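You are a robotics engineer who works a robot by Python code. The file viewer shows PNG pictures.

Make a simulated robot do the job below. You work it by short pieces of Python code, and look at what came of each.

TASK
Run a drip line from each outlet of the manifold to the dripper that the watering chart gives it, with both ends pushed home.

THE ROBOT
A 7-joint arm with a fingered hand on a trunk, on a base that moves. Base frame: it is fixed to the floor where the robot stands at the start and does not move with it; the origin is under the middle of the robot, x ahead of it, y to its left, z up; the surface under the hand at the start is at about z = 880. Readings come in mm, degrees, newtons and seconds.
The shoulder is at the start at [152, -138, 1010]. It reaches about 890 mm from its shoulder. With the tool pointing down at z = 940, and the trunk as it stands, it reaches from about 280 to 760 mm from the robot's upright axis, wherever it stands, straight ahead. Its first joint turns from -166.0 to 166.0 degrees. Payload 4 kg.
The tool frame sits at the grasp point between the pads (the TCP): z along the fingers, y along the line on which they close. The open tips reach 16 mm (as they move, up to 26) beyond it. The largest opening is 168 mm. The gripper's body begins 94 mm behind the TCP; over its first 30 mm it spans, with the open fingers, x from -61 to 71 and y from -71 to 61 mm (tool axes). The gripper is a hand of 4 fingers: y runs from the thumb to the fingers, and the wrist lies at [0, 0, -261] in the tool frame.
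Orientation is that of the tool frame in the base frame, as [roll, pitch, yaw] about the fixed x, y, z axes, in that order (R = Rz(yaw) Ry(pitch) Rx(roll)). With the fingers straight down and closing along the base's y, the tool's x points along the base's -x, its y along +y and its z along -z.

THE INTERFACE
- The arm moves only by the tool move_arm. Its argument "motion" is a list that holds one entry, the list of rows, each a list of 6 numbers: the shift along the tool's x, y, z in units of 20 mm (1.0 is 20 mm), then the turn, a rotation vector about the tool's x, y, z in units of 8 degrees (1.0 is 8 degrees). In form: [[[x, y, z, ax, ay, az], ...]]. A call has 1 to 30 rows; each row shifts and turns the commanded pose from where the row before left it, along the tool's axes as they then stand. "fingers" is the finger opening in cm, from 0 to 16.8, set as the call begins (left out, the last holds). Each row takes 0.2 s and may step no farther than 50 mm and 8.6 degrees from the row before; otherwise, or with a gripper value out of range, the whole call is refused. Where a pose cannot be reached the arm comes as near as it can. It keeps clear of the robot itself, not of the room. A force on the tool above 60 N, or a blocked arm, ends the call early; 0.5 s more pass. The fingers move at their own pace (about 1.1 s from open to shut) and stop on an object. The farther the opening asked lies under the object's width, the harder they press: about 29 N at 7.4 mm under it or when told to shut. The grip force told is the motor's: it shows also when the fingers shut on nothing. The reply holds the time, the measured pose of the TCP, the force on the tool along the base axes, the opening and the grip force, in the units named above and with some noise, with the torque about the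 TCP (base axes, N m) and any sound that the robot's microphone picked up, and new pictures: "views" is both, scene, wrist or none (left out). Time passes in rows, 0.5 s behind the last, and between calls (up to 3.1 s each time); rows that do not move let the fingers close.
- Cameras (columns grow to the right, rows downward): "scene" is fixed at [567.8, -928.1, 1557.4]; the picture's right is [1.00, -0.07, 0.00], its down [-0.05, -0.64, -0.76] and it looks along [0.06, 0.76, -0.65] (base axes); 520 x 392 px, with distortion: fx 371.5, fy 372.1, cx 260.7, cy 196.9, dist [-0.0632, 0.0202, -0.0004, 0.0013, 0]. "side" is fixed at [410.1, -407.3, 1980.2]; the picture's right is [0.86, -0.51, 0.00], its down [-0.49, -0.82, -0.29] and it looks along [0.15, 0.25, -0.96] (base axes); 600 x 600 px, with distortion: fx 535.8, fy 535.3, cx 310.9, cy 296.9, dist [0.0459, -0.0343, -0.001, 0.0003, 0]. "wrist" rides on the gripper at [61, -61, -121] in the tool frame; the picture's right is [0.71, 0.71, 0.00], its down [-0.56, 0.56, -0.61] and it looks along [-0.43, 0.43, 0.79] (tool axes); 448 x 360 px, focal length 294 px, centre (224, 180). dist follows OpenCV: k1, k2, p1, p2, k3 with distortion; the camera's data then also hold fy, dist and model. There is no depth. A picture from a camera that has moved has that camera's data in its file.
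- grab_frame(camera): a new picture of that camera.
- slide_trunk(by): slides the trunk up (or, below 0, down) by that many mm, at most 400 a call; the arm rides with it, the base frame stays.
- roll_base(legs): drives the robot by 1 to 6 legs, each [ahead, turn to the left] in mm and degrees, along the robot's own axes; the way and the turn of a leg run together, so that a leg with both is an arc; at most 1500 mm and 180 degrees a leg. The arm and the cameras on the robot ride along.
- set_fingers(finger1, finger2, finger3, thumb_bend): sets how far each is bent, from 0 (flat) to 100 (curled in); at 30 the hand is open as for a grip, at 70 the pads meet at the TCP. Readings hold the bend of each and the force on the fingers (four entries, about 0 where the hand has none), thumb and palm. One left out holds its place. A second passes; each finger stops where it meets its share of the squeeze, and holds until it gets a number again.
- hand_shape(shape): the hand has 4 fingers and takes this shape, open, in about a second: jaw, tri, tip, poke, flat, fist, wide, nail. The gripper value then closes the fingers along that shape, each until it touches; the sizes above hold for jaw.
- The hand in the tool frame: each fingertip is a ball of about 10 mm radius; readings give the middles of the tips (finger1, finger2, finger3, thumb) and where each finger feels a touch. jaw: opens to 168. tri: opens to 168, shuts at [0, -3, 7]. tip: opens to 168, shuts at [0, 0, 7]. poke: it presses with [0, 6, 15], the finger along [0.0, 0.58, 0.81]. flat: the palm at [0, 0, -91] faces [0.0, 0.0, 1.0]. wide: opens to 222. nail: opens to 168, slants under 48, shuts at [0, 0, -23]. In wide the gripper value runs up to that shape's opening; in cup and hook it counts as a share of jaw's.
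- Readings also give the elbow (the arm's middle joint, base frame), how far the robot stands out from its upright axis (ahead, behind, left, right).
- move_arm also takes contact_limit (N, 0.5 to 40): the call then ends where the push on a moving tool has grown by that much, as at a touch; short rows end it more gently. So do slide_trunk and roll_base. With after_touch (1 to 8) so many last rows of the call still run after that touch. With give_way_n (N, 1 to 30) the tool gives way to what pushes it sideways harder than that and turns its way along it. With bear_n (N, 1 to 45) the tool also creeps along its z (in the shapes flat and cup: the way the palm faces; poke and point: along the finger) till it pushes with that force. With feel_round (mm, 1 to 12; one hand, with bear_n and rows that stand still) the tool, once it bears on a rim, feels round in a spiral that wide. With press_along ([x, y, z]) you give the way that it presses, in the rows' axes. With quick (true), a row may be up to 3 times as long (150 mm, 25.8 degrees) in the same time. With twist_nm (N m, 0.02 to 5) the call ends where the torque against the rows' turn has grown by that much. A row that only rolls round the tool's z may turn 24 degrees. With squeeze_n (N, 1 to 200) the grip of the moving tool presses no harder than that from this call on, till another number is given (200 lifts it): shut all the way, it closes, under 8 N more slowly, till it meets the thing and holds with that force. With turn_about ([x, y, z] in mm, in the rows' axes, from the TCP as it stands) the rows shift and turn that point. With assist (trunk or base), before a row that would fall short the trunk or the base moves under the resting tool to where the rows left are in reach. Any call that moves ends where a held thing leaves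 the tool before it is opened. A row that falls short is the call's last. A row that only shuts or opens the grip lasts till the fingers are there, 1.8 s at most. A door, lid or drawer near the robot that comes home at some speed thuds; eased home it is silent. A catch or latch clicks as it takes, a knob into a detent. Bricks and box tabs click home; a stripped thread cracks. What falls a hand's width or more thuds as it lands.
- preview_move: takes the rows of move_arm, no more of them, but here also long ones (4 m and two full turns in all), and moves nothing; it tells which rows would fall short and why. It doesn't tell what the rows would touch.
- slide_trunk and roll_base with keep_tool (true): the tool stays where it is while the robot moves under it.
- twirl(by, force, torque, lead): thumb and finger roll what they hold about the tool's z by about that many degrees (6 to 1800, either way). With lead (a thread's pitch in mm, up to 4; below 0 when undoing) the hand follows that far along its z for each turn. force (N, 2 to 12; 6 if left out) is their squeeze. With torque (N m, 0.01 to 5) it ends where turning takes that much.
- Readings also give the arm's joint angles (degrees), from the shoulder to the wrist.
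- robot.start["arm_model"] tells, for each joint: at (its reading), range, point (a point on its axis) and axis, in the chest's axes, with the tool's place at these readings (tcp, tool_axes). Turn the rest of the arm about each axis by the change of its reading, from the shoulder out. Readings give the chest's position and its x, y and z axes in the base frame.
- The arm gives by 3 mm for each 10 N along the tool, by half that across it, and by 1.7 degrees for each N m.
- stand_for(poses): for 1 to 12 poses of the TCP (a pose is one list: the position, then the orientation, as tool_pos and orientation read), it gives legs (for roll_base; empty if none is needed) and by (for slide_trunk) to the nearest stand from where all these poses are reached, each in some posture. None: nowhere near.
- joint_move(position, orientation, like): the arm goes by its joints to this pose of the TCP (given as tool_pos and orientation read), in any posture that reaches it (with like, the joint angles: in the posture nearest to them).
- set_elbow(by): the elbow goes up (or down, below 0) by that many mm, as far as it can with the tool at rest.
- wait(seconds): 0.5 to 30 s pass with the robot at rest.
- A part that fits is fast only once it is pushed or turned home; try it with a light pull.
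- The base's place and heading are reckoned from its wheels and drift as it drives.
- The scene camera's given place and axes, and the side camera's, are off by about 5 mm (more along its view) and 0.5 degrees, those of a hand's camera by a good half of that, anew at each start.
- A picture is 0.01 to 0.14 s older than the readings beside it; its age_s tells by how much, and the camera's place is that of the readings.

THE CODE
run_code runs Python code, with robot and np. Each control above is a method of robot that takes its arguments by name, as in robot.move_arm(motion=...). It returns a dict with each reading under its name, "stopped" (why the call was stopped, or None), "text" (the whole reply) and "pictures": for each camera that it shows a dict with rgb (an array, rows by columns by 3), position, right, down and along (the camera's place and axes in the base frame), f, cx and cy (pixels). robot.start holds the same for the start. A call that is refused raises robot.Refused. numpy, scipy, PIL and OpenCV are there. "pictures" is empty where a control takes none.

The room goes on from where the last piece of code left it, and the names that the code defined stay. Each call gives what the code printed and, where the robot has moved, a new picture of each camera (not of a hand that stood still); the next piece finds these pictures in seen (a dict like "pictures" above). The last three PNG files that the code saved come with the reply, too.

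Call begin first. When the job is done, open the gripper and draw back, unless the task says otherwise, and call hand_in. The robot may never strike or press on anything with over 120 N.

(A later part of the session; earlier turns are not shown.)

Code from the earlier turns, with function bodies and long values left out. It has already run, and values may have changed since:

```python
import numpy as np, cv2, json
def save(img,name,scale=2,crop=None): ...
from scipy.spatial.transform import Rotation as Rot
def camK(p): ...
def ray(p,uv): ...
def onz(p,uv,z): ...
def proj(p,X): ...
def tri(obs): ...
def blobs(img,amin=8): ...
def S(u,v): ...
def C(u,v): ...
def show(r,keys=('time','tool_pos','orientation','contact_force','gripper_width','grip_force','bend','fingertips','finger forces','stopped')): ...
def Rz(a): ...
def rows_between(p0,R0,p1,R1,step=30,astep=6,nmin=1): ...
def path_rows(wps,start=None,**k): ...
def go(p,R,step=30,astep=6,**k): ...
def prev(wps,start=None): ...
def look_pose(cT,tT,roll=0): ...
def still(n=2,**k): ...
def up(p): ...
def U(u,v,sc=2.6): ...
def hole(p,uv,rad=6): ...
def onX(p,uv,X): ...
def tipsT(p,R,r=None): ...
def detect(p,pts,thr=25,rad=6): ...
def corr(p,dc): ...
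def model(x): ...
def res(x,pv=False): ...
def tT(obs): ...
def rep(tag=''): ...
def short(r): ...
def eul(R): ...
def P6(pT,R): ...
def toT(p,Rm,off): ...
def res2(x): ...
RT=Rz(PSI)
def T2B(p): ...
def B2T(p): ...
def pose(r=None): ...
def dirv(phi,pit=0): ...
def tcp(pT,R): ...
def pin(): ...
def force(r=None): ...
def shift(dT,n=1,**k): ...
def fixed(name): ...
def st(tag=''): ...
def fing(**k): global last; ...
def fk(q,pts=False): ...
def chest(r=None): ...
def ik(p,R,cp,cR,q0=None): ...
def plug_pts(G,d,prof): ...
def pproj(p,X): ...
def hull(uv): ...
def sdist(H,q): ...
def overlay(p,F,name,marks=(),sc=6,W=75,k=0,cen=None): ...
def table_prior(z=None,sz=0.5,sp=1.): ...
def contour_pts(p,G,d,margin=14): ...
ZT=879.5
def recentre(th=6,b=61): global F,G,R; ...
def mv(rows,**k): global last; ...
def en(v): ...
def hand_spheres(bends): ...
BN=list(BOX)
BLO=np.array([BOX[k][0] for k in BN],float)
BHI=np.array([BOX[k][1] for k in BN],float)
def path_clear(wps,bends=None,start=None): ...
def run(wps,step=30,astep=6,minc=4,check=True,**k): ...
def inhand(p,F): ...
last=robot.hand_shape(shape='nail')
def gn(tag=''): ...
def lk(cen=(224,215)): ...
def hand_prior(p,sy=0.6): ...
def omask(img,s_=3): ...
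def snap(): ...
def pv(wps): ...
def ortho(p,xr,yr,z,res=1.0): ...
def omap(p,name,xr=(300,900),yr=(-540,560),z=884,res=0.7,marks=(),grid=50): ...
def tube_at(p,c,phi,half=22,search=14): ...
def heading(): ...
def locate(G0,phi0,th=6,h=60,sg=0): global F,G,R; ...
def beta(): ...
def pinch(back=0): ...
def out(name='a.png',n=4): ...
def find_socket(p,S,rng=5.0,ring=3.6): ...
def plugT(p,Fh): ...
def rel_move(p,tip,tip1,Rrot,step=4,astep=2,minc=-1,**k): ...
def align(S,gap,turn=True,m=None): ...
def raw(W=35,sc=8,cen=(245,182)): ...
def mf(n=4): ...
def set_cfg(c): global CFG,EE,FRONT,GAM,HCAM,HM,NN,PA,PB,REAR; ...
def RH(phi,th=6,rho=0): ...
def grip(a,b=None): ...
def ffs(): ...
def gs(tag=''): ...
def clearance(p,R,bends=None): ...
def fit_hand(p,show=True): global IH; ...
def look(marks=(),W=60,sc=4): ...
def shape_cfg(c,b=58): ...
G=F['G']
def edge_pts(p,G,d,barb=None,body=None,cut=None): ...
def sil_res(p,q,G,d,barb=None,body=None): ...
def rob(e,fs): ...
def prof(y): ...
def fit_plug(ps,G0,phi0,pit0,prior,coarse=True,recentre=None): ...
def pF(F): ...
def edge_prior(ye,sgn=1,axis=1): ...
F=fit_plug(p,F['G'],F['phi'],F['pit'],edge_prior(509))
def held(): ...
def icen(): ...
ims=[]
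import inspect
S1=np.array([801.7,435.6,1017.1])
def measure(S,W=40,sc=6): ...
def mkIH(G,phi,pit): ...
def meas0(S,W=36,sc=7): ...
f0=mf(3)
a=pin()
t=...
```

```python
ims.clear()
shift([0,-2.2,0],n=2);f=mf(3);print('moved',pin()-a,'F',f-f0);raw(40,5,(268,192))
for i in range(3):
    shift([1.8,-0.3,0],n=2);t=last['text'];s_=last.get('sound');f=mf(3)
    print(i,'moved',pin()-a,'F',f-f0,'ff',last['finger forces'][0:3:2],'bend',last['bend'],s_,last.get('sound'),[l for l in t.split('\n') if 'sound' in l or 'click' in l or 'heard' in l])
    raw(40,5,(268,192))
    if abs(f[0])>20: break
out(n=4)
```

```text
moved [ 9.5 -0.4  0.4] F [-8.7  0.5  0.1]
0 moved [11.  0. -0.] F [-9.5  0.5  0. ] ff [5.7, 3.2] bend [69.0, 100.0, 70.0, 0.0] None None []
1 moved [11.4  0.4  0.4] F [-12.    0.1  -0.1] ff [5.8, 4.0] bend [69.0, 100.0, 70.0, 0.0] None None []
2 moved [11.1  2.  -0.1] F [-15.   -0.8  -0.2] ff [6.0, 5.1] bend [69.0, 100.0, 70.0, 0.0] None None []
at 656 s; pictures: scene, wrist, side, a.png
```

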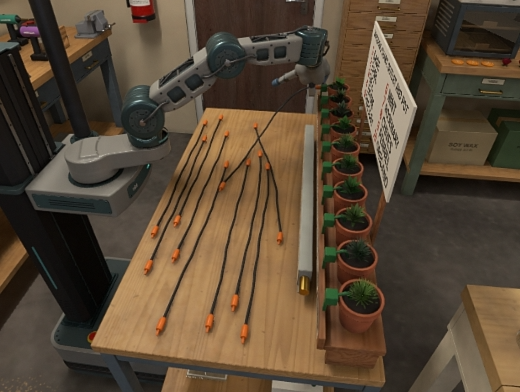

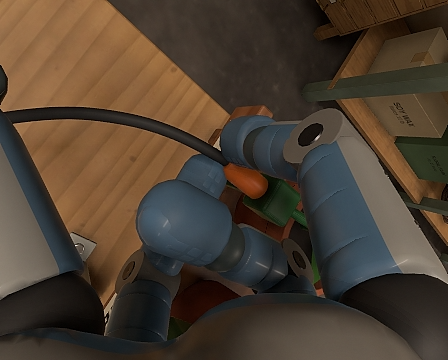

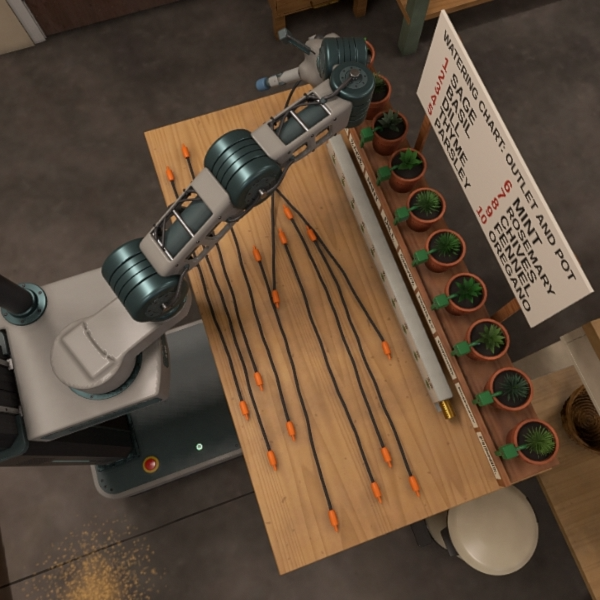

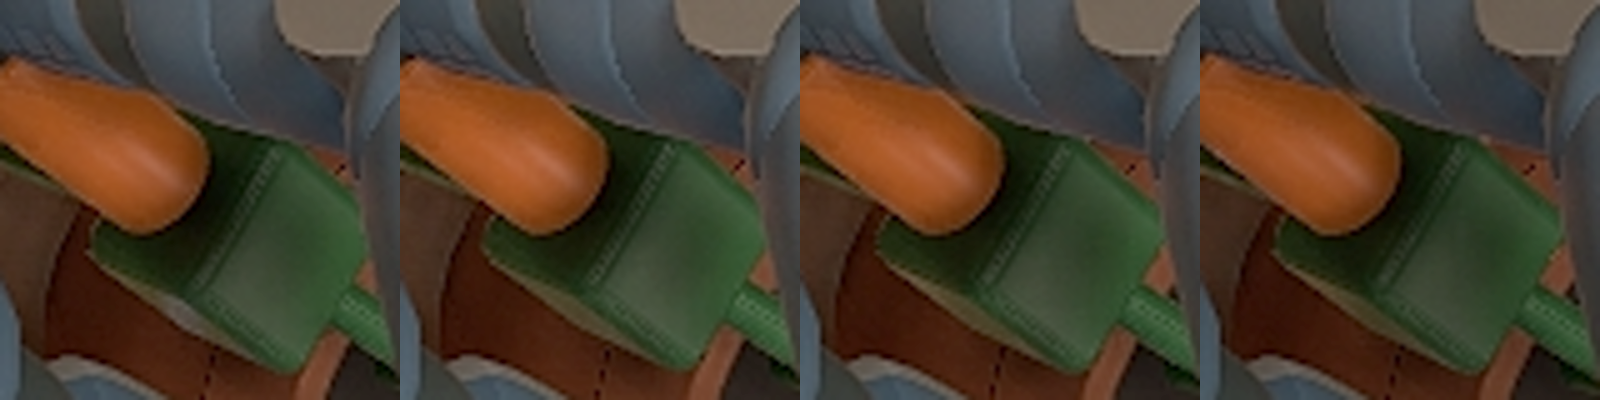

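```python
SOUNDS=[]
def mv(rows,**k):
    global last
    for i in range(0,len(rows),30):
        kk=dict(k)
        if i+30<len(rows): kk.pop('views',None)
        last=robot.move_arm(motion=[rows[i:i+30]],**kk)
        for l in last['text'].split('\n'):
            if any(w in l.lower() for w in ('sound','click','heard','thud','microph')): print('   >>',l);SOUNDS.append((last['time'],l))
        if last['stopped']:
            if 'as was asked' not in last['stopped']: print('STOPPED:',last['stopped'][:90])
            break
    return last
ims.clear()
shift([2.0,-2.0,0],n=2);f=mf(3);print('moved',pin()-a,'F',f-f0);raw(40,5,(268,192))
for i in range(12):
    shift([-2 if f[0]<-4 else -1,0.8 if f[0]<-4 else 0,0],n=1);f=mf(3);print('moved',pin()-a,'F',f-f0,last['finger forces'][0:3:2])
    if abs(f[0])<0.8: raw(40,5,(268,192))
    if f[0]>2.2: break
raw(40,5,(268,192))
out(n=4)
```

```text
moved [11.4  1.6 -0. ] F [-17.5   1.5  -0.5]
moved [11.3  1.6  0.1] F [-14.7   1.3  -1.6] [6.9, 5.1]
moved [11.   1.8 -0. ] F [-11.2   1.1  -0.2] [6.2, 4.3]
moved [10.8  1.7 -0.2] F [-8.5  1.4  0.5] [6.0, 3.7]
moved [10.4  1.2  1.4] F [-5.2  1.3  0.2] [5.3, 3.1]
moved [10.1  1.2  1.3] F [-3.1  1.   0.7] [4.8, 2.8]
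moved [9.5 0.4 0.5] F [-1.6  1.4  0.4] [4.4, 2.4]
moved [9.  0.4 0.3] F [0.9 0.9 0.3] [3.6, 1.7]
moved [ 7.8 -0.1  0.6] F [2.3 0.9 0.9] [3.1, 1.4]
at 668 s; pictures: scene, wrist, side, a.png
```

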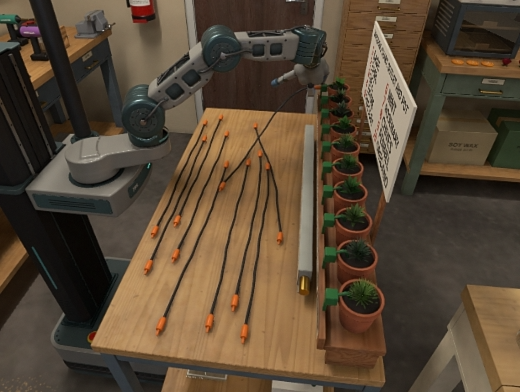

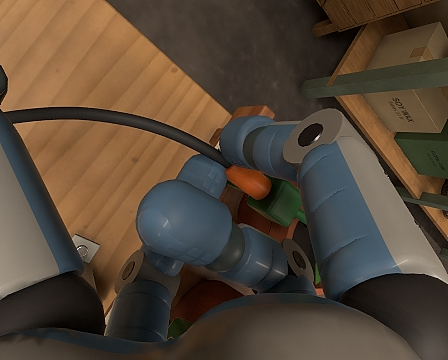

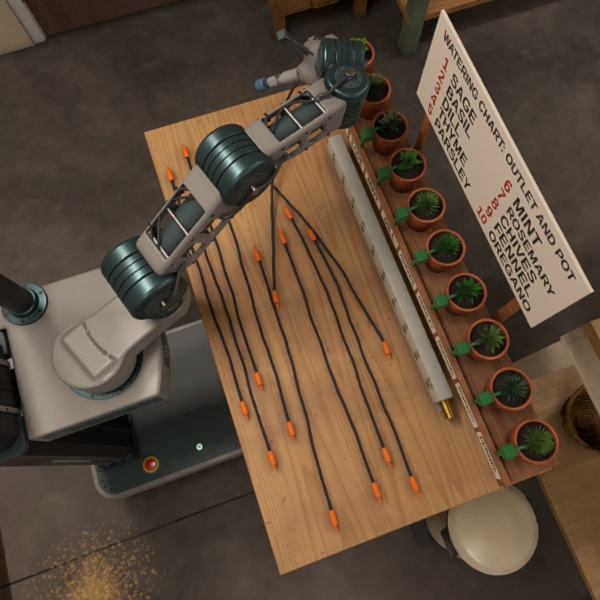

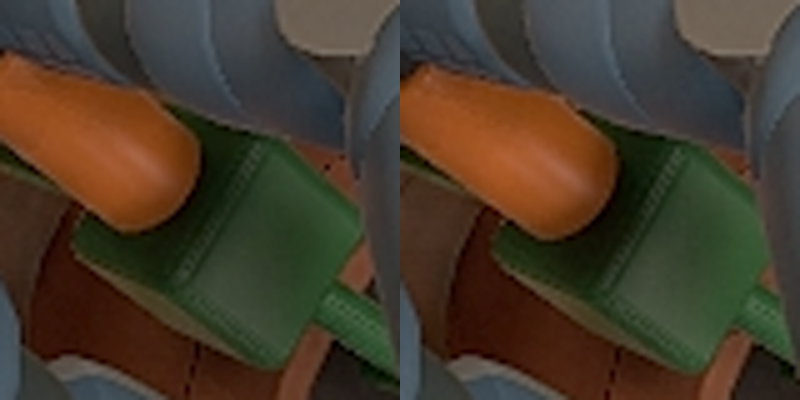

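```python
ims.clear()
shift([7,-1.5,-0.3],n=4);f=mf(3);print('moved',pin()-a,'F',f-f0)
shift([-5.5,1.0,0],n=3);f=mf(3);print('moved',pin()-a,'F',f-f0)
grip(58);st();raw(50,4,(268,192))
P,R=pose();up=-R[:,2]
shift(up*30+np.array([-8,0,0]),n=4,contact_limit=3);st()
raw(50,4,(268,180));out(n=2)
```

```text
moved [ 9.4 -0.5  0.2] F [-8.2  1.6  0.6]
moved [ 9.1 -0.6  0.1] F [-1.5  1.8  0.8]
 pin [ 769.6  433.1 1017.3] F [-0.5  0.6  0.2] bend [59.0, 100.0, 59.0, 0.0] ff [0.0, 0.0, 0.0, 0.0, 0.0, 0.1] j [-24, 6, 47, 53, -55, 46, 70] chest 1088.0  
 pin [ 758.8  415.3 1041.4] F [ 0.  -0.7 -0.5] bend [57.0, 100.0, 57.0, 0.0] ff [0.1, 0.0, 0.0, 0.0, 0.0, 0.0] j [-23, 6, 42, 58, -57, 47, 71] chest 1087.9  
at 675 s; pictures: scene, wrist, side, a.png
```

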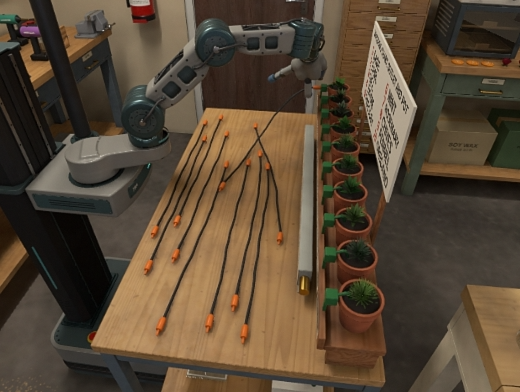

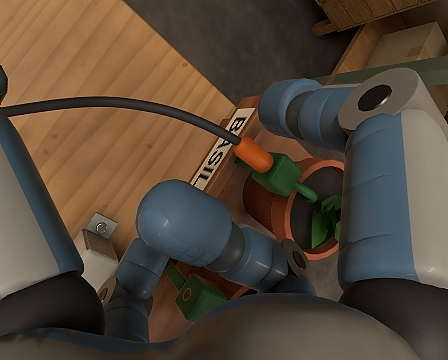

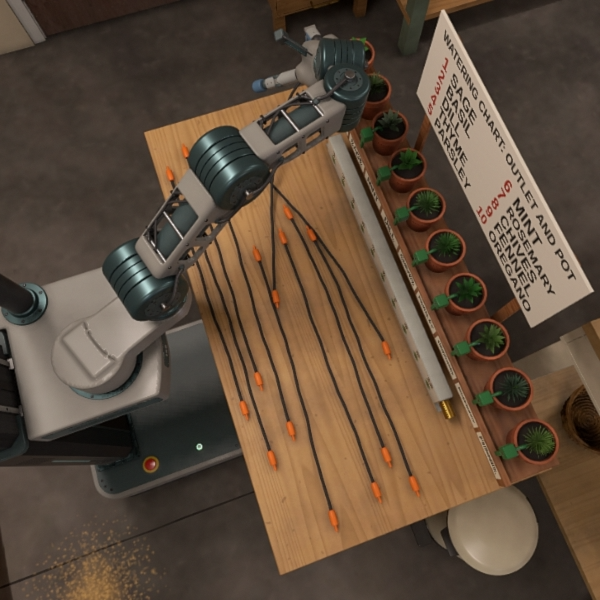

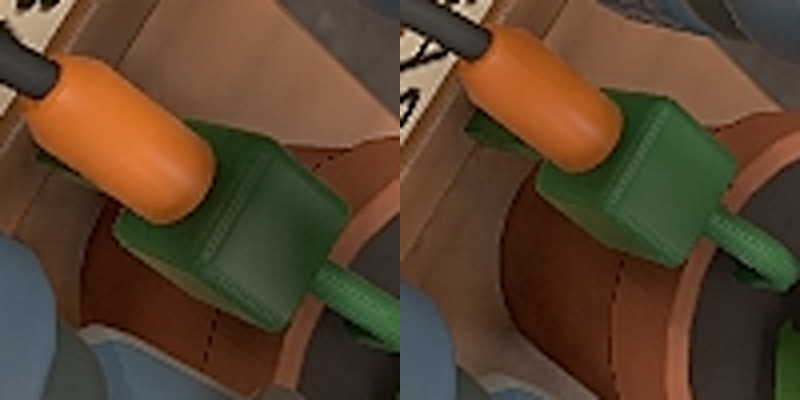

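```python
run([(np.array([700,380,1090.]),RH(0,4,20)),(np.array([560,380,1120.]),RH(-20,4,0)),(np.array([470,400,1120.]),RH(-60,4,0))]);st()
omap(fixed('side'),'b.png');print(pv.__doc__);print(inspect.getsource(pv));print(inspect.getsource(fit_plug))
```

```text
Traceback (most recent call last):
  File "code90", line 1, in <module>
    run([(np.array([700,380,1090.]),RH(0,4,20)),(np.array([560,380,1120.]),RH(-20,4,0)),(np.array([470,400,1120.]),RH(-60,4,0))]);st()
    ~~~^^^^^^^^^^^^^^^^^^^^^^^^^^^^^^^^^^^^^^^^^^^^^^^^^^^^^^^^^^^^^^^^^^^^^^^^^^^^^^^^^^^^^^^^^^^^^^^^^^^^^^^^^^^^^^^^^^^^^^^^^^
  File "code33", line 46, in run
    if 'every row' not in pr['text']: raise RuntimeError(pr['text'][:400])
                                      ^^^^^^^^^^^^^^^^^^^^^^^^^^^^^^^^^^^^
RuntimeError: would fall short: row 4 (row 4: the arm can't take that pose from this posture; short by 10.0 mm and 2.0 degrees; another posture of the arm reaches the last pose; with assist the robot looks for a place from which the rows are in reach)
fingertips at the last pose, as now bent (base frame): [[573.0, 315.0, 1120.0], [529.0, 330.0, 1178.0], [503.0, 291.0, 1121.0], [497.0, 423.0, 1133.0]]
at 675 s; pictures: scene, wrist, side
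```

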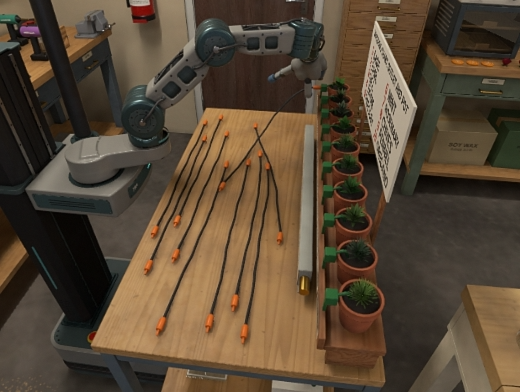

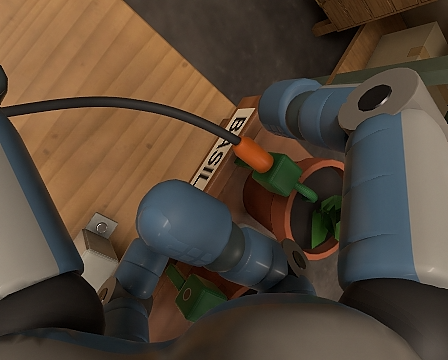

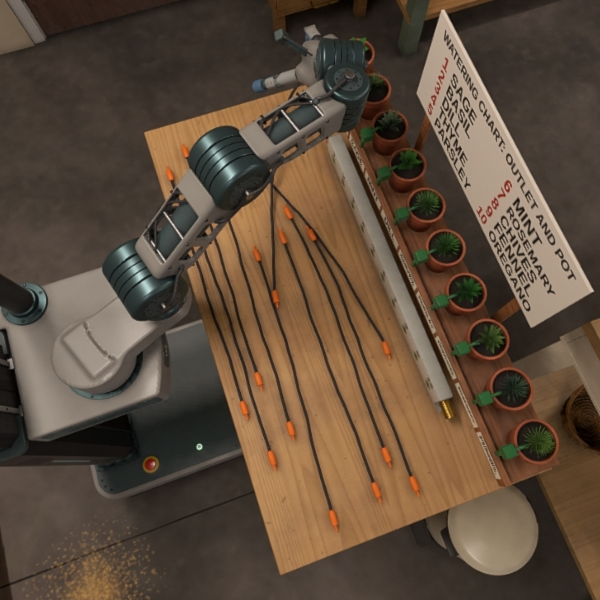

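```python
run([(np.array([690,370,1070.]),RH(0,6,32)),(np.array([560,330,1070.]),RH(-20,4,10)),(np.array([450,400,1060.]),RH(-60,4,0))]);st()
omap(fixed('side'),'b.png')
```

```text
pin [ 449.7  400.8 1058.5] F [-0.1  1.   0.3] bend [57.0, 100.0, 57.0, 0.0] ff [0.0, 0.0, 0.0, 0.0, 0.1, 0.0] j [-66, 10, 4, 97, 22, 80, 95] chest 1087.6  
at 678 s; pictures: scene, wrist, side, b.png
```

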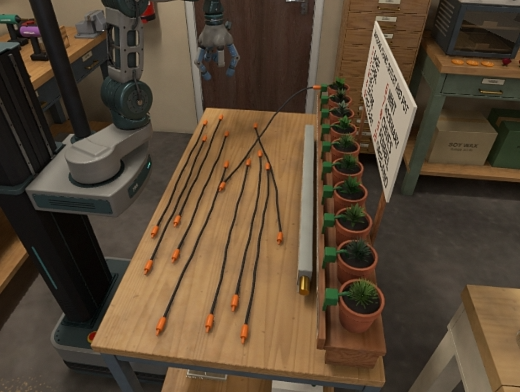

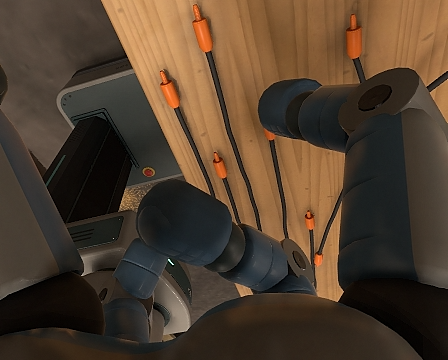

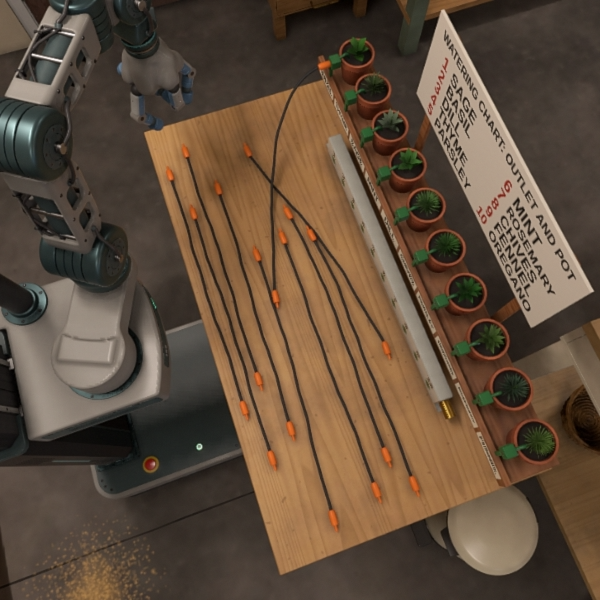

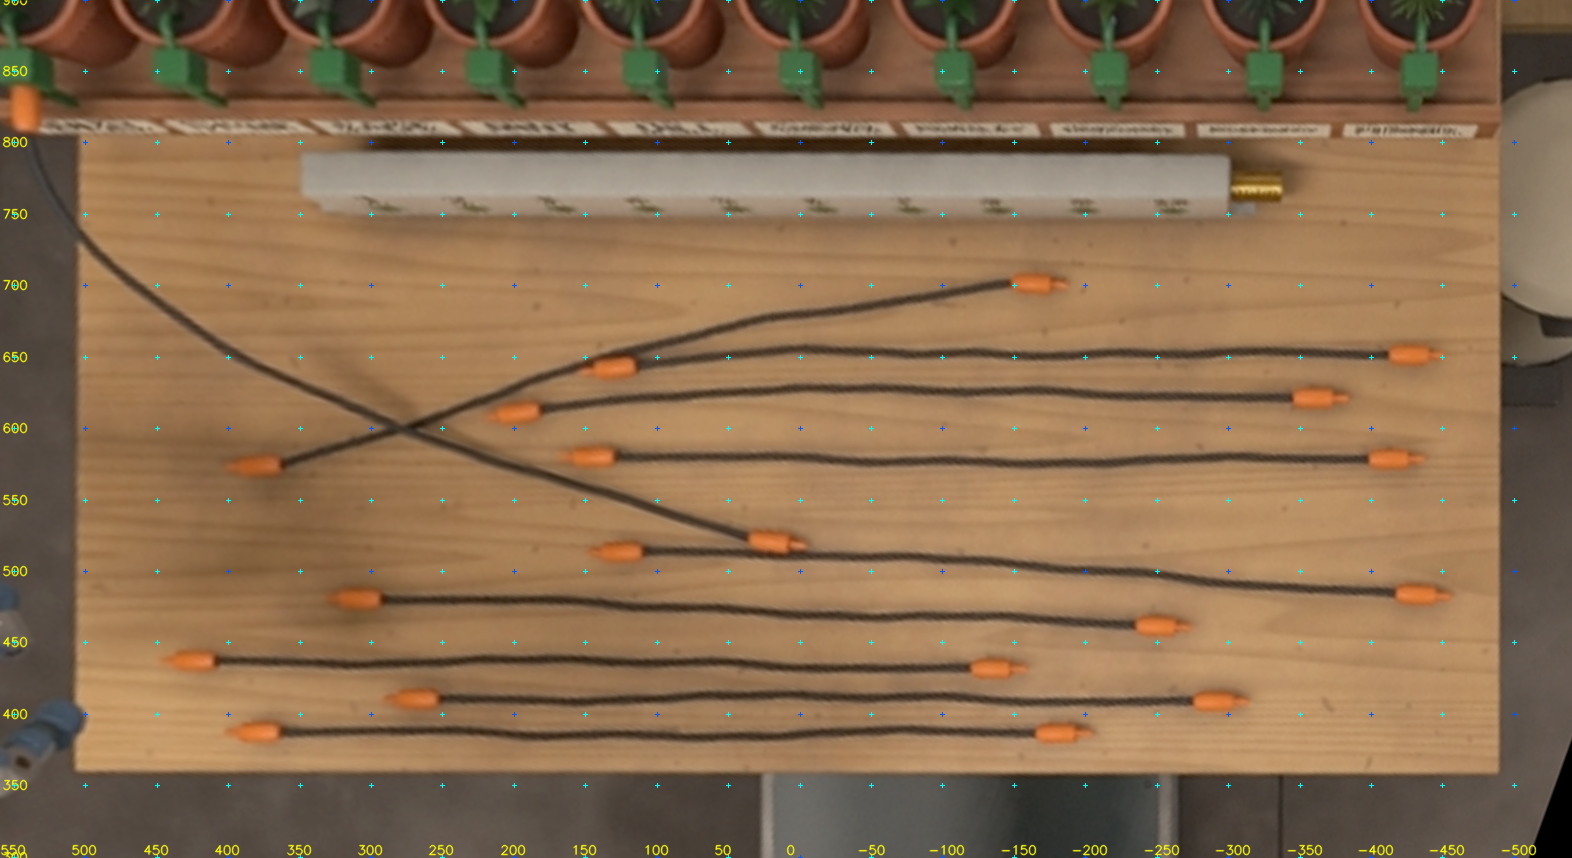

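```python
ims.clear()
run([(np.array([520,380,1040.]),RH(20,4,0)),(np.array([578,378,1000.]),RH(95,4,0))],astep=8);st()
locate((578,380),95,th=2);st();out(n=1)
```

```text
pin [ 578.5  375.3 1000.8] F [-1.6 -0.2  0.4] bend [57.0, 100.0, 57.0, 0.0] ff [0.1, 0.1, 0.1, 0.0, 0.0, 0.0] j [-32, -11, 16, 94, -8, 68, -45] chest 1087.6  
G [580.1 372.4 884. ] phi 93.6 pit -1.2 rms 0.30 n 123
G [579.8 372.9 885.4] phi 93.3 pit -0.9 rms 0.21 n 120
 pin [578.9 373.2 907.9] F [ 0.4 -0.4 -0.1] bend [64.0, 100.0, 64.0, 0.0] ff [0.0, 0.0, 0.0, 0.0, 0.1, 0.0] j [-34, -10, 23, 102, -3, 53, -48] chest 1088.3
at 686 s; pictures: scene, wrist, side, a.png
```

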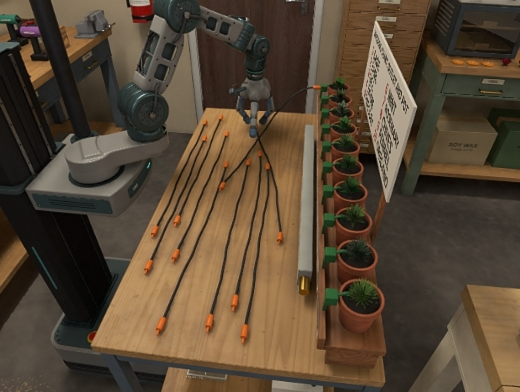

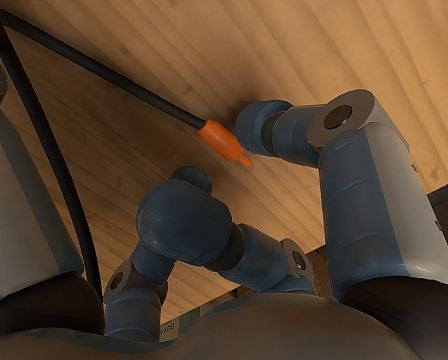

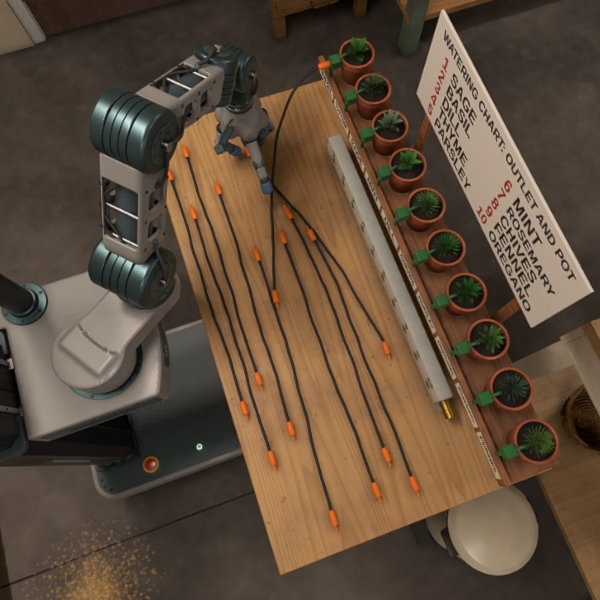

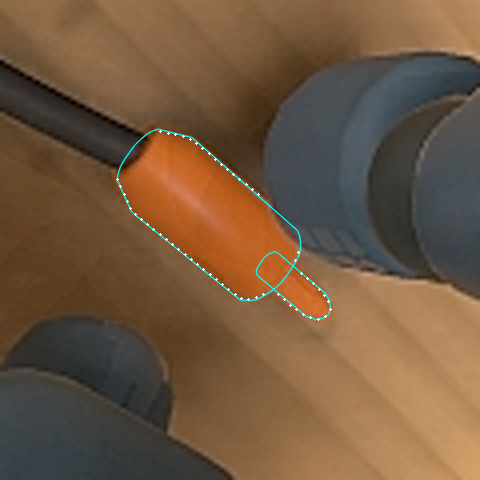

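```python
p=snap();d=dirv(F['phi']);c=G-d*19;c[2]=ZT+6.3
print(c,tube_at(p,c,F['phi']))
```

```text
[580.9 354.  885.8] (array([584.3, 354.1, 882.5]), np.float64(107.54207576092168), 0.25826801218077894, 15)
at 687 s; pictures: scene, wrist, side
```

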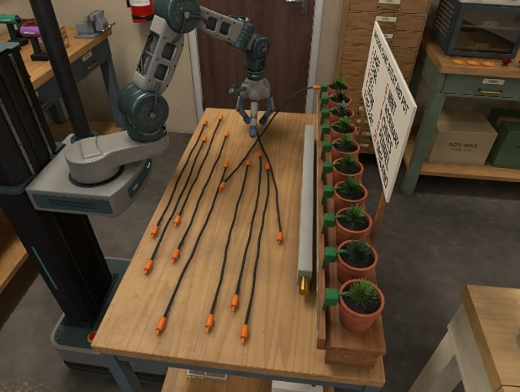

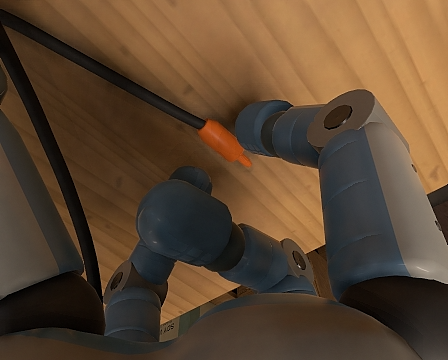

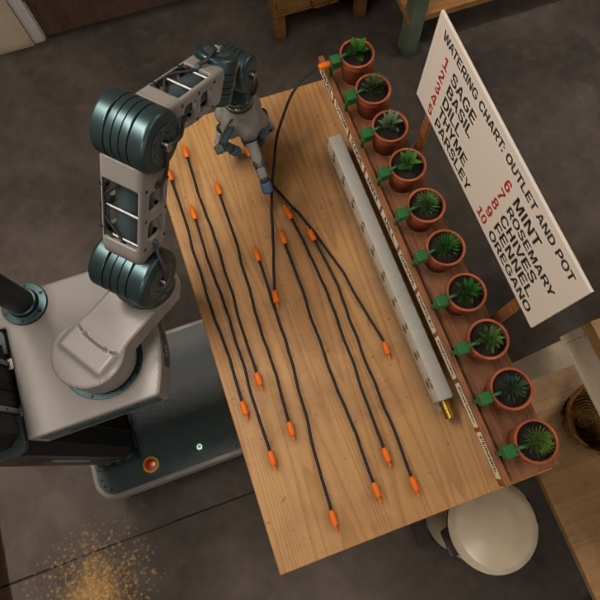

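```python
ims.clear()
R=RH(94,1);g=np.array([582.3,354.3])
run([(np.r_[g,908],R)],step=10,check=False);grip(66);run([(np.r_[g,897],R)],step=8,check=False)
shift([0,0,-9],n=9,contact_limit=1.5);gs('down');raw(45,5,(240,172))
shift([0,0,0.3],squeeze_n=200)
grip(68);gs('68');still(2,bear_n=2);gs('bear');raw(45,5,(240,172))
grip(69);gs('69');still(2,bear_n=2);gs('bear');raw(45,5,(240,172))
grip(71);gs('71');raw(45,5,(240,172))
out(n=4)
```

```text
down pin [583.6 355.2 892. ] F [-0.7 -0.9 -0.1] b [66.0, 66.0] ff [0.7, 0.0] tips [18.3 -7.2] [-18.1  -5.6] gap 36.4 touch [[-6.0, 17.6, -17.6]] 
68 pin [583.5 355.3 891.9] F [ 0.3 -0.2  0.1] b [67.0, 68.0] ff [0.1, 0.0] tips [14.8 -7. ] [-12.8  -5.7] gap 27.6 touch None 
bear pin [583.4 354.9 889.9] F [0.3 0.2 0.6] b [69.0, 68.0] ff [0.3, 1.4] tips [12.8 -6.2] [-12.8  -5.7] gap 25.6 touch [[-5.9, 13.6, -17.6], [-6.0, -12.3, -17.1]] 
69 pin [582.9 354.8 890. ] F [-0.1  0.2  2.9] b [71.0, 67.0] ff [0.4, 1.5] tips [ 8.7 -6.1] [-16.5  -5.6] gap 25.2 touch [[-5.8, -16.8, -16.3]] 
bear pin [582.2 355.1 890.7] F [-0.1 -0.4  3.3] b [70.0, 68.0] ff [0.3, 1.5] tips [10.1 -6.7] [-14.3  -7.1] gap 24.4 touch [[4.3, 3.0, -9.6], [-6.0, -15.1, -17.9]] 
71 pin [582.4 355.2 890.5] F [-0.5 -0.3  2.1] b [70.0, 71.0] ff [1.0, 0.1] tips [11.5 -6.1] [-7.7 -4.2] gap 19.3 touch [[2.6, 7.6, -11.1]]
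at 701 s; pictures: scene, wrist, side, a.png
```

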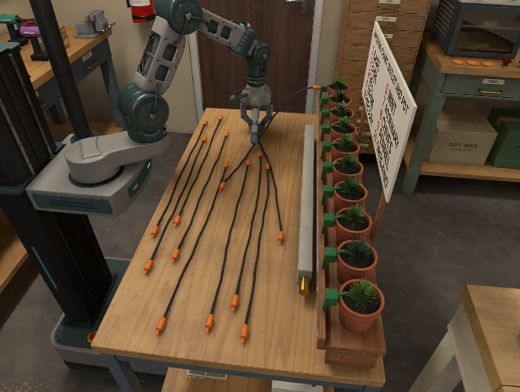

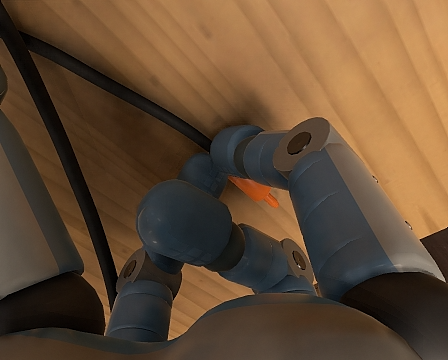

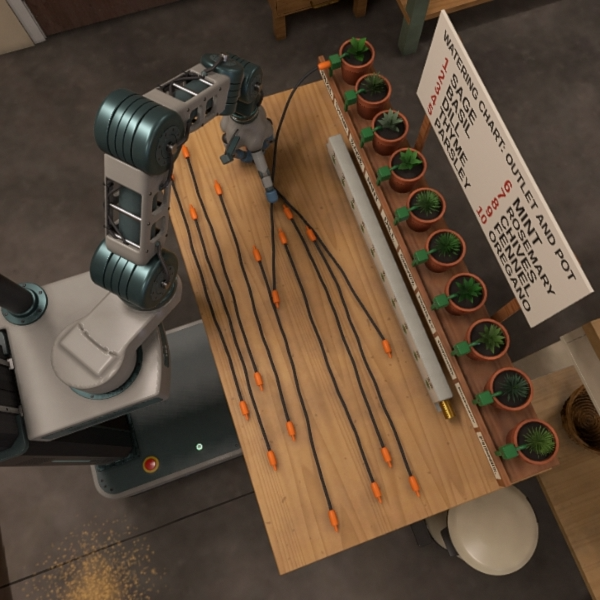

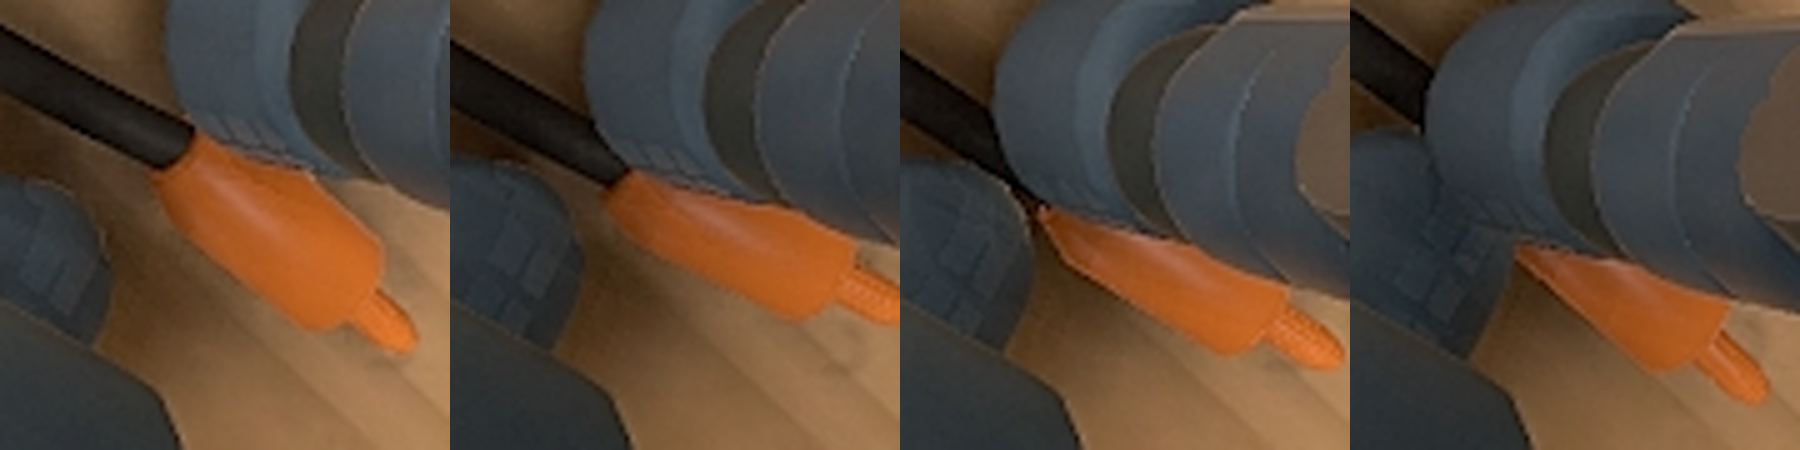

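```python
grip(63);shift([0,0,20],n=3)
run([(np.array([570,370,1020.]),RH(90,0,0)),(np.array([500,370,1070.]),RH(20,4,0)),(np.array([450,400,1060.]),RH(-60,4,0))],astep=8);st()
sd=fixed('side');sn=fixed('scene');omap(sd,'b.png',xr=(300,850),yr=(-100,560),res=0.6)
print(BN,BLO,BHI)
```

```text
pin [ 448.7  400.8 1060.1] F [-0.  -0.9  0.1] bend [63.0, 100.0, 63.0, 0.0] ff [0.0, 0.0, 0.1, 0.0, 0.0, 0.0] j [-65, 8, 4, 97, 22, 80, 96] chest 1088.3  
['manifold', 'inlet', 'flange', 'rail', 'table', 'pots', 'chart', 'drp1', 'drp2', 'drp3', 'drp4', 'drp5', 'drp6', 'drp7', 'drp8', 'drp9', 'drp10'] [[ 753.7 -302.   870. ]
 [ 756.  -345.   870. ]
 [ 753.   318.   870. ]
 [ 790.  -478.   946. ]
 [ 361.  -490.   840. ]
 [ 820.  -462.   960. ]
 [ 903.  -250.  1080. ]
 [ 797.7  424.9  980.8]
 [ 797.7  330.   980.8]
 [ 797.7  235.   980.8]
 [ 797.7  140.1  980.8]
 [ 797.7   45.2  980.8]
 [ 797.7  -49.7  980.8]
 [ 797.7 -144.6  980.8]
 [ 797.7 -239.5  980.8]
 [ 797.7 -334.5  980.8]
 [ 797.7 -429.4  980.8]] [[ 787.   318.   937. ]
 [ 785.  -302.   922. ]
 [ 787.   340.   885. ]
 [ 915.   497.   984. ]
 [ 925.   510.   879.5]
 [ 905.   480.  1024. ]
 [ 925.   265.  1292. ]
 [ 847.7  446.9 1034.8]
 [ 847.7  352.  1034.8]
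 [ 847.7  257.  1034.8]
 [ 847.7  162.1 1034.8]
 [ 847.7   67.2 1034.8]
 [ 847.7  -27.7 1034.8]
 [ 847.7 -122.6 1034.8]
 [ 847.7 -217.5 1034.8]
 [ 847.7 -312.5 1034.8]
 [ 847.7 -407.4 1034.8]]
at 709 s; pictures: scene, wrist, side, b.png
```

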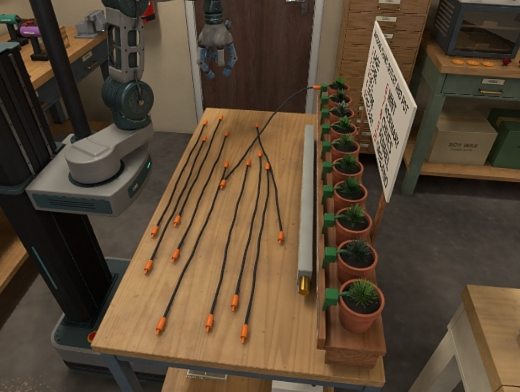

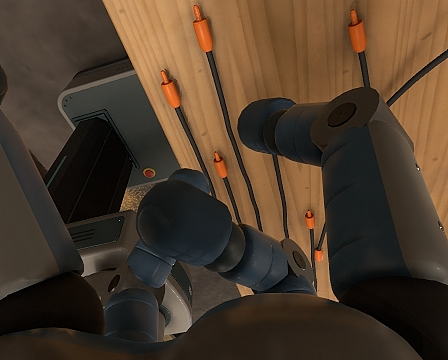

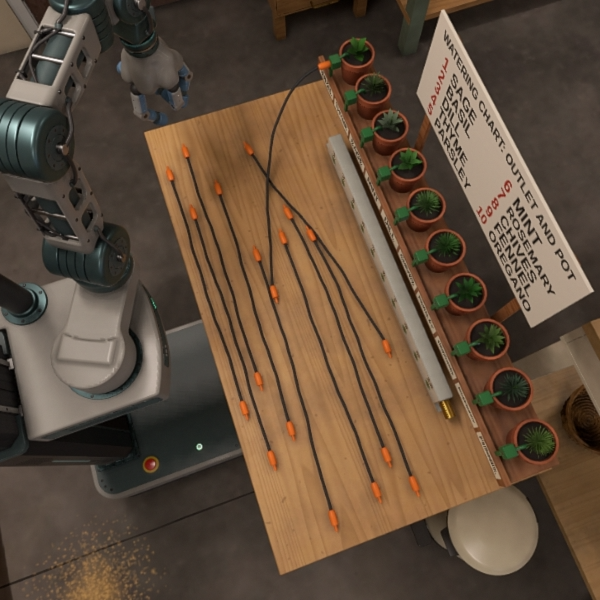

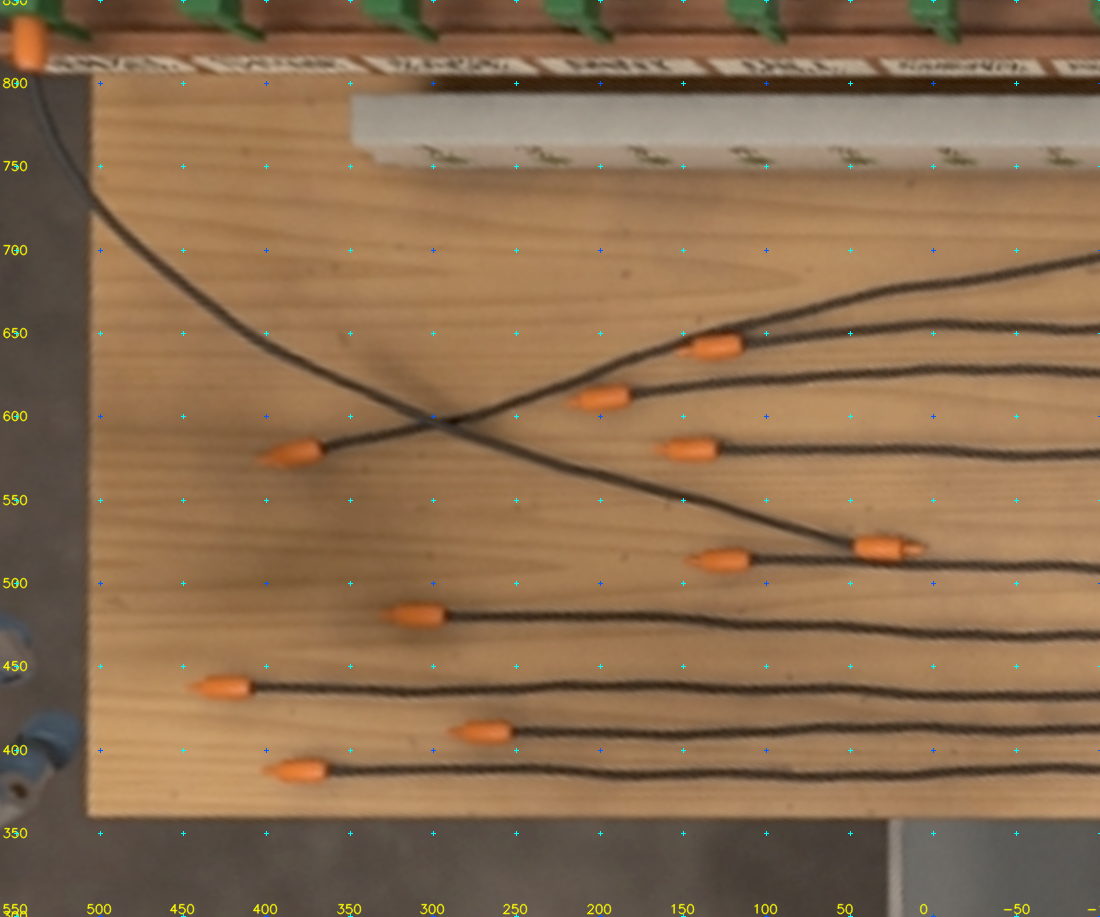

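```python
def lift3d(xy,sd,sn,z0=884,zr=(882,1030)):
    c=np.array(sd['position']);P0=np.array([xy[0],xy[1],z0]);zs=np.arange(zr[0],zr[1],1.)
    P=c+(P0-c)*((zs-c[2])/(z0-c[2]))[:,None];uv=pproj(sn,P).astype(np.float32)
    im=cv2.remap(sn['rgb'].astype(np.float32),uv[None,:,0],uv[None,:,1],cv2.INTER_LINEAR)[0][:,0]
    from scipy.signal import find_peaks
    k,_=find_peaks(-im,prominence=12)
    return [(np.round(P[i]).tolist(),int(im[i])) for i in k]
for xy in [(750,515),(700,476),(650,410),(620,350),(585,268),(570,225),(550,150)]: print(xy,lift3d(xy,sd,sn))
for Y in (380,300,240,150,50,-300,-400):
    for ph in (-150,180,150):
        r=robot.stand_for(poses=[list(toB(tcp([338,Y,883],RH(ph,2))))+list(Rot.from_matrix(RT@RH(ph,2)).as_euler('xyz',degrees=True))]) if 'toB' in globals() else None
        print(Y,ph,r and (r.get('legs'),r.get('by')))
    if r is None: break
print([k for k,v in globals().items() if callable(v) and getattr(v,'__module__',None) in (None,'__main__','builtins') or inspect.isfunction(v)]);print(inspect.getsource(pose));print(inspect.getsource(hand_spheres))
```

```text
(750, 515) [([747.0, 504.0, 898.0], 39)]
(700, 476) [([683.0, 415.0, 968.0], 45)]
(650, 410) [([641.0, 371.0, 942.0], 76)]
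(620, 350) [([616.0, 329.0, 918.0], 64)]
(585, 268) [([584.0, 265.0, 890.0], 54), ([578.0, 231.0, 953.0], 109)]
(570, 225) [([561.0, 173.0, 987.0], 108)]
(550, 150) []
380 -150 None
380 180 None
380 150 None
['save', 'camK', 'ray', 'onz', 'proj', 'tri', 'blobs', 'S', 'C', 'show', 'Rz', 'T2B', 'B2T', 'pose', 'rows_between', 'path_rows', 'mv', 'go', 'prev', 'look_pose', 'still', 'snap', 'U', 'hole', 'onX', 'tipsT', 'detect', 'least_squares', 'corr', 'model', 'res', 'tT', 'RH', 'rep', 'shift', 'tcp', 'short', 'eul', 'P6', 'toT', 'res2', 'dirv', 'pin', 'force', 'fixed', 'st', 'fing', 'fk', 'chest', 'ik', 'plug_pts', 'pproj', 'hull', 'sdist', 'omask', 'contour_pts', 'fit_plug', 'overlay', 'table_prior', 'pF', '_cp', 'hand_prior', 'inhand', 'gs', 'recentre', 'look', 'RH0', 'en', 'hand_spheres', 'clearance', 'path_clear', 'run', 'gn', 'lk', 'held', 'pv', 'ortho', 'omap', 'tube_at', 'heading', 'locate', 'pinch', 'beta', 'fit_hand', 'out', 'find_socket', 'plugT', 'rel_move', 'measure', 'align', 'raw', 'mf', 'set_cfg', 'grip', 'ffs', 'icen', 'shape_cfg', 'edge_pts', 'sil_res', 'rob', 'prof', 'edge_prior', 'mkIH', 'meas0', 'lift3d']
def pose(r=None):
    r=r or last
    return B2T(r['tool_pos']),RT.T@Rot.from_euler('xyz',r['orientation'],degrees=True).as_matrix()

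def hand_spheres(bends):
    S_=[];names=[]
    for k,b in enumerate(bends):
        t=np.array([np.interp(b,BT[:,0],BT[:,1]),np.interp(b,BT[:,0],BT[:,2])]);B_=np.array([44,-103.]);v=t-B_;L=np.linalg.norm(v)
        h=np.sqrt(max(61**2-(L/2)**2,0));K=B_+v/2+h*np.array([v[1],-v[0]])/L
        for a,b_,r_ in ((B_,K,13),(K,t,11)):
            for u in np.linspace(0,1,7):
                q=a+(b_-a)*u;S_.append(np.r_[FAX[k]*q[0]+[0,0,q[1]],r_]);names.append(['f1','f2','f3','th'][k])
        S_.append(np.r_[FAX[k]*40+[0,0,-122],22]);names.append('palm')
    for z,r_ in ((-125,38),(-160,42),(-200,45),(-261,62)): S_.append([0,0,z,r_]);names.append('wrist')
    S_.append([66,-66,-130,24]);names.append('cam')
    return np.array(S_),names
at 709 s; pictures: none, as the robot has not moved
```

```python
def p6(pinT,R): return [float(v) for v in T2B(tcp(pinT,R))]+[float(v) for v in Rot.from_matrix(RT@R).as_euler('xyz',degrees=True)]
for Y in (400,300,240,150,50,-300,-400):
    o=[]
    for ph in (-120,-150,180,150,120):
        r=robot.stand_for(poses=[p6([338,Y,883],RH(ph,2))]);o.append((ph,r.get('legs'),r.get('by')))
    print(Y,o)
print(pv([(np.array([600,330,1000.]),RH(-118,0)),(np.array([616,329,910.]),RH(-118,-15)),(np.array([450,280,930.]),RH(-150,0)),(np.array([338,240,883.]),RH(-155,2))]))
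```

```text
400 [(-120, [], 0.0), (-150, [], 0.0), (180, [], 0.0), (150, [], 0.0), (120, [], 0.0)]
300 [(-120, [], 0.0), (-150, [], 0.0), (180, [], 0.0), (150, [], 0.0), (120, [], 0.0)]
240 [(-120, [], 0.0), (-150, [], 0.0), (180, [], 0.0), (150, [], 0.0), (120, [], 0.0)]
150 [(-120, [], -100.0), (-150, [], -100.0), (180, [], -100.0), (150, [], -100.0), (120, [], -100.0)]
50 [(-120, [], -100.0), (-150, [], 0.0), (180, [], 0.0), (150, [], 0.0), (120, [], -100.0)]
-300 [(-120, [], 0.0), (-150, [], 0.0), (180, [], 0.0), (150, [], 0.0), (120, [], 0.0)]
-400 [(-120, [[0.0, -90.0], [75.0, 0.0], [0.0, 90.0]], 0.0), (-150, [[0.0, -90.0], [75.0, 0.0], [0.0, 90.0]], 0.0), (180, [[0.0, -90.0], [75.0, 0.0], [0.0, 90.0]], 0.0), (150, [[0.0, -90.0], [150.0, 0.0], [0.0, 90.0]], 0.0), (120, [[0.0, -90.0], [150.0, 0.0], [0.0, 90.0]], 0.0)]
('would fall short: row 11 (row 11: joint 7 at its end (1 is at the shoulder); short by 33.0 mm and 2.0 degrees; another posture of the arm reaches the last pose; with assist the robot looks for a place', (12.0, 'th', 'table'))
at 709 s; pictures: scene, wrist, side
```

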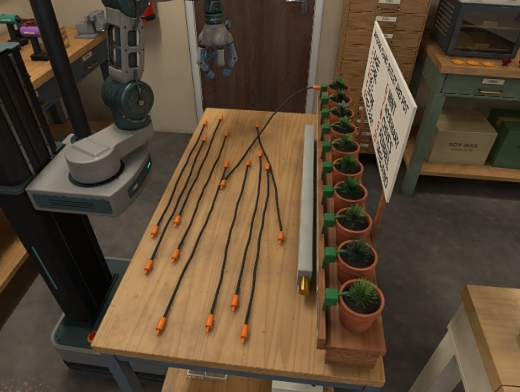

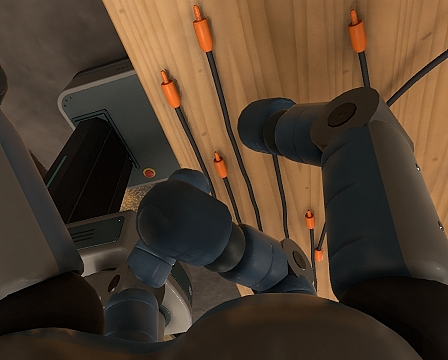

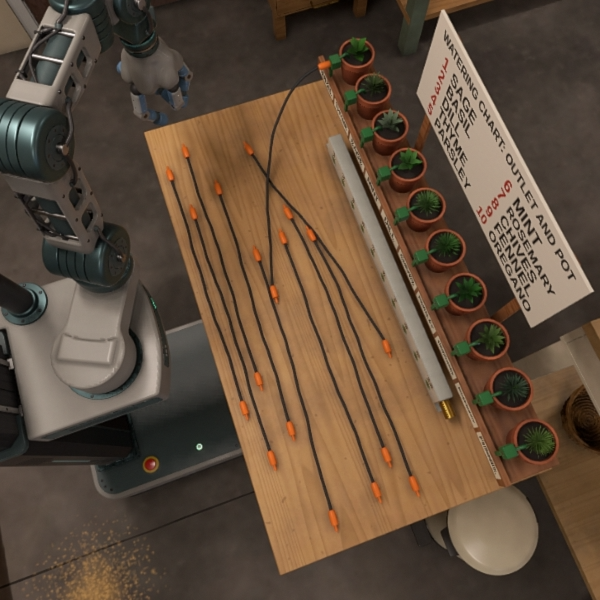

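```python
run([(np.array([480,200,1050.]),RH(-30,4,0)),(np.array([500,75,960.]),RH(0,2,0))],astep=8);grip(70);st()
p=snap();omap(p,'b.png',xr=(440,680),yr=(-40,200),z=883,res=0.3,grid=20)
```

```text
pin [500.3  75.4 961.6] F [0.1 0.3 0.2] bend [69.0, 100.0, 69.0, 0.0] ff [0.1, 0.0, 0.1, 0.0, 0.0, 0.0] j [-54, 69, -13, 135, -1, 56, -14] chest 1088.4
at 714 s; pictures: scene, wrist, side, b.png
```

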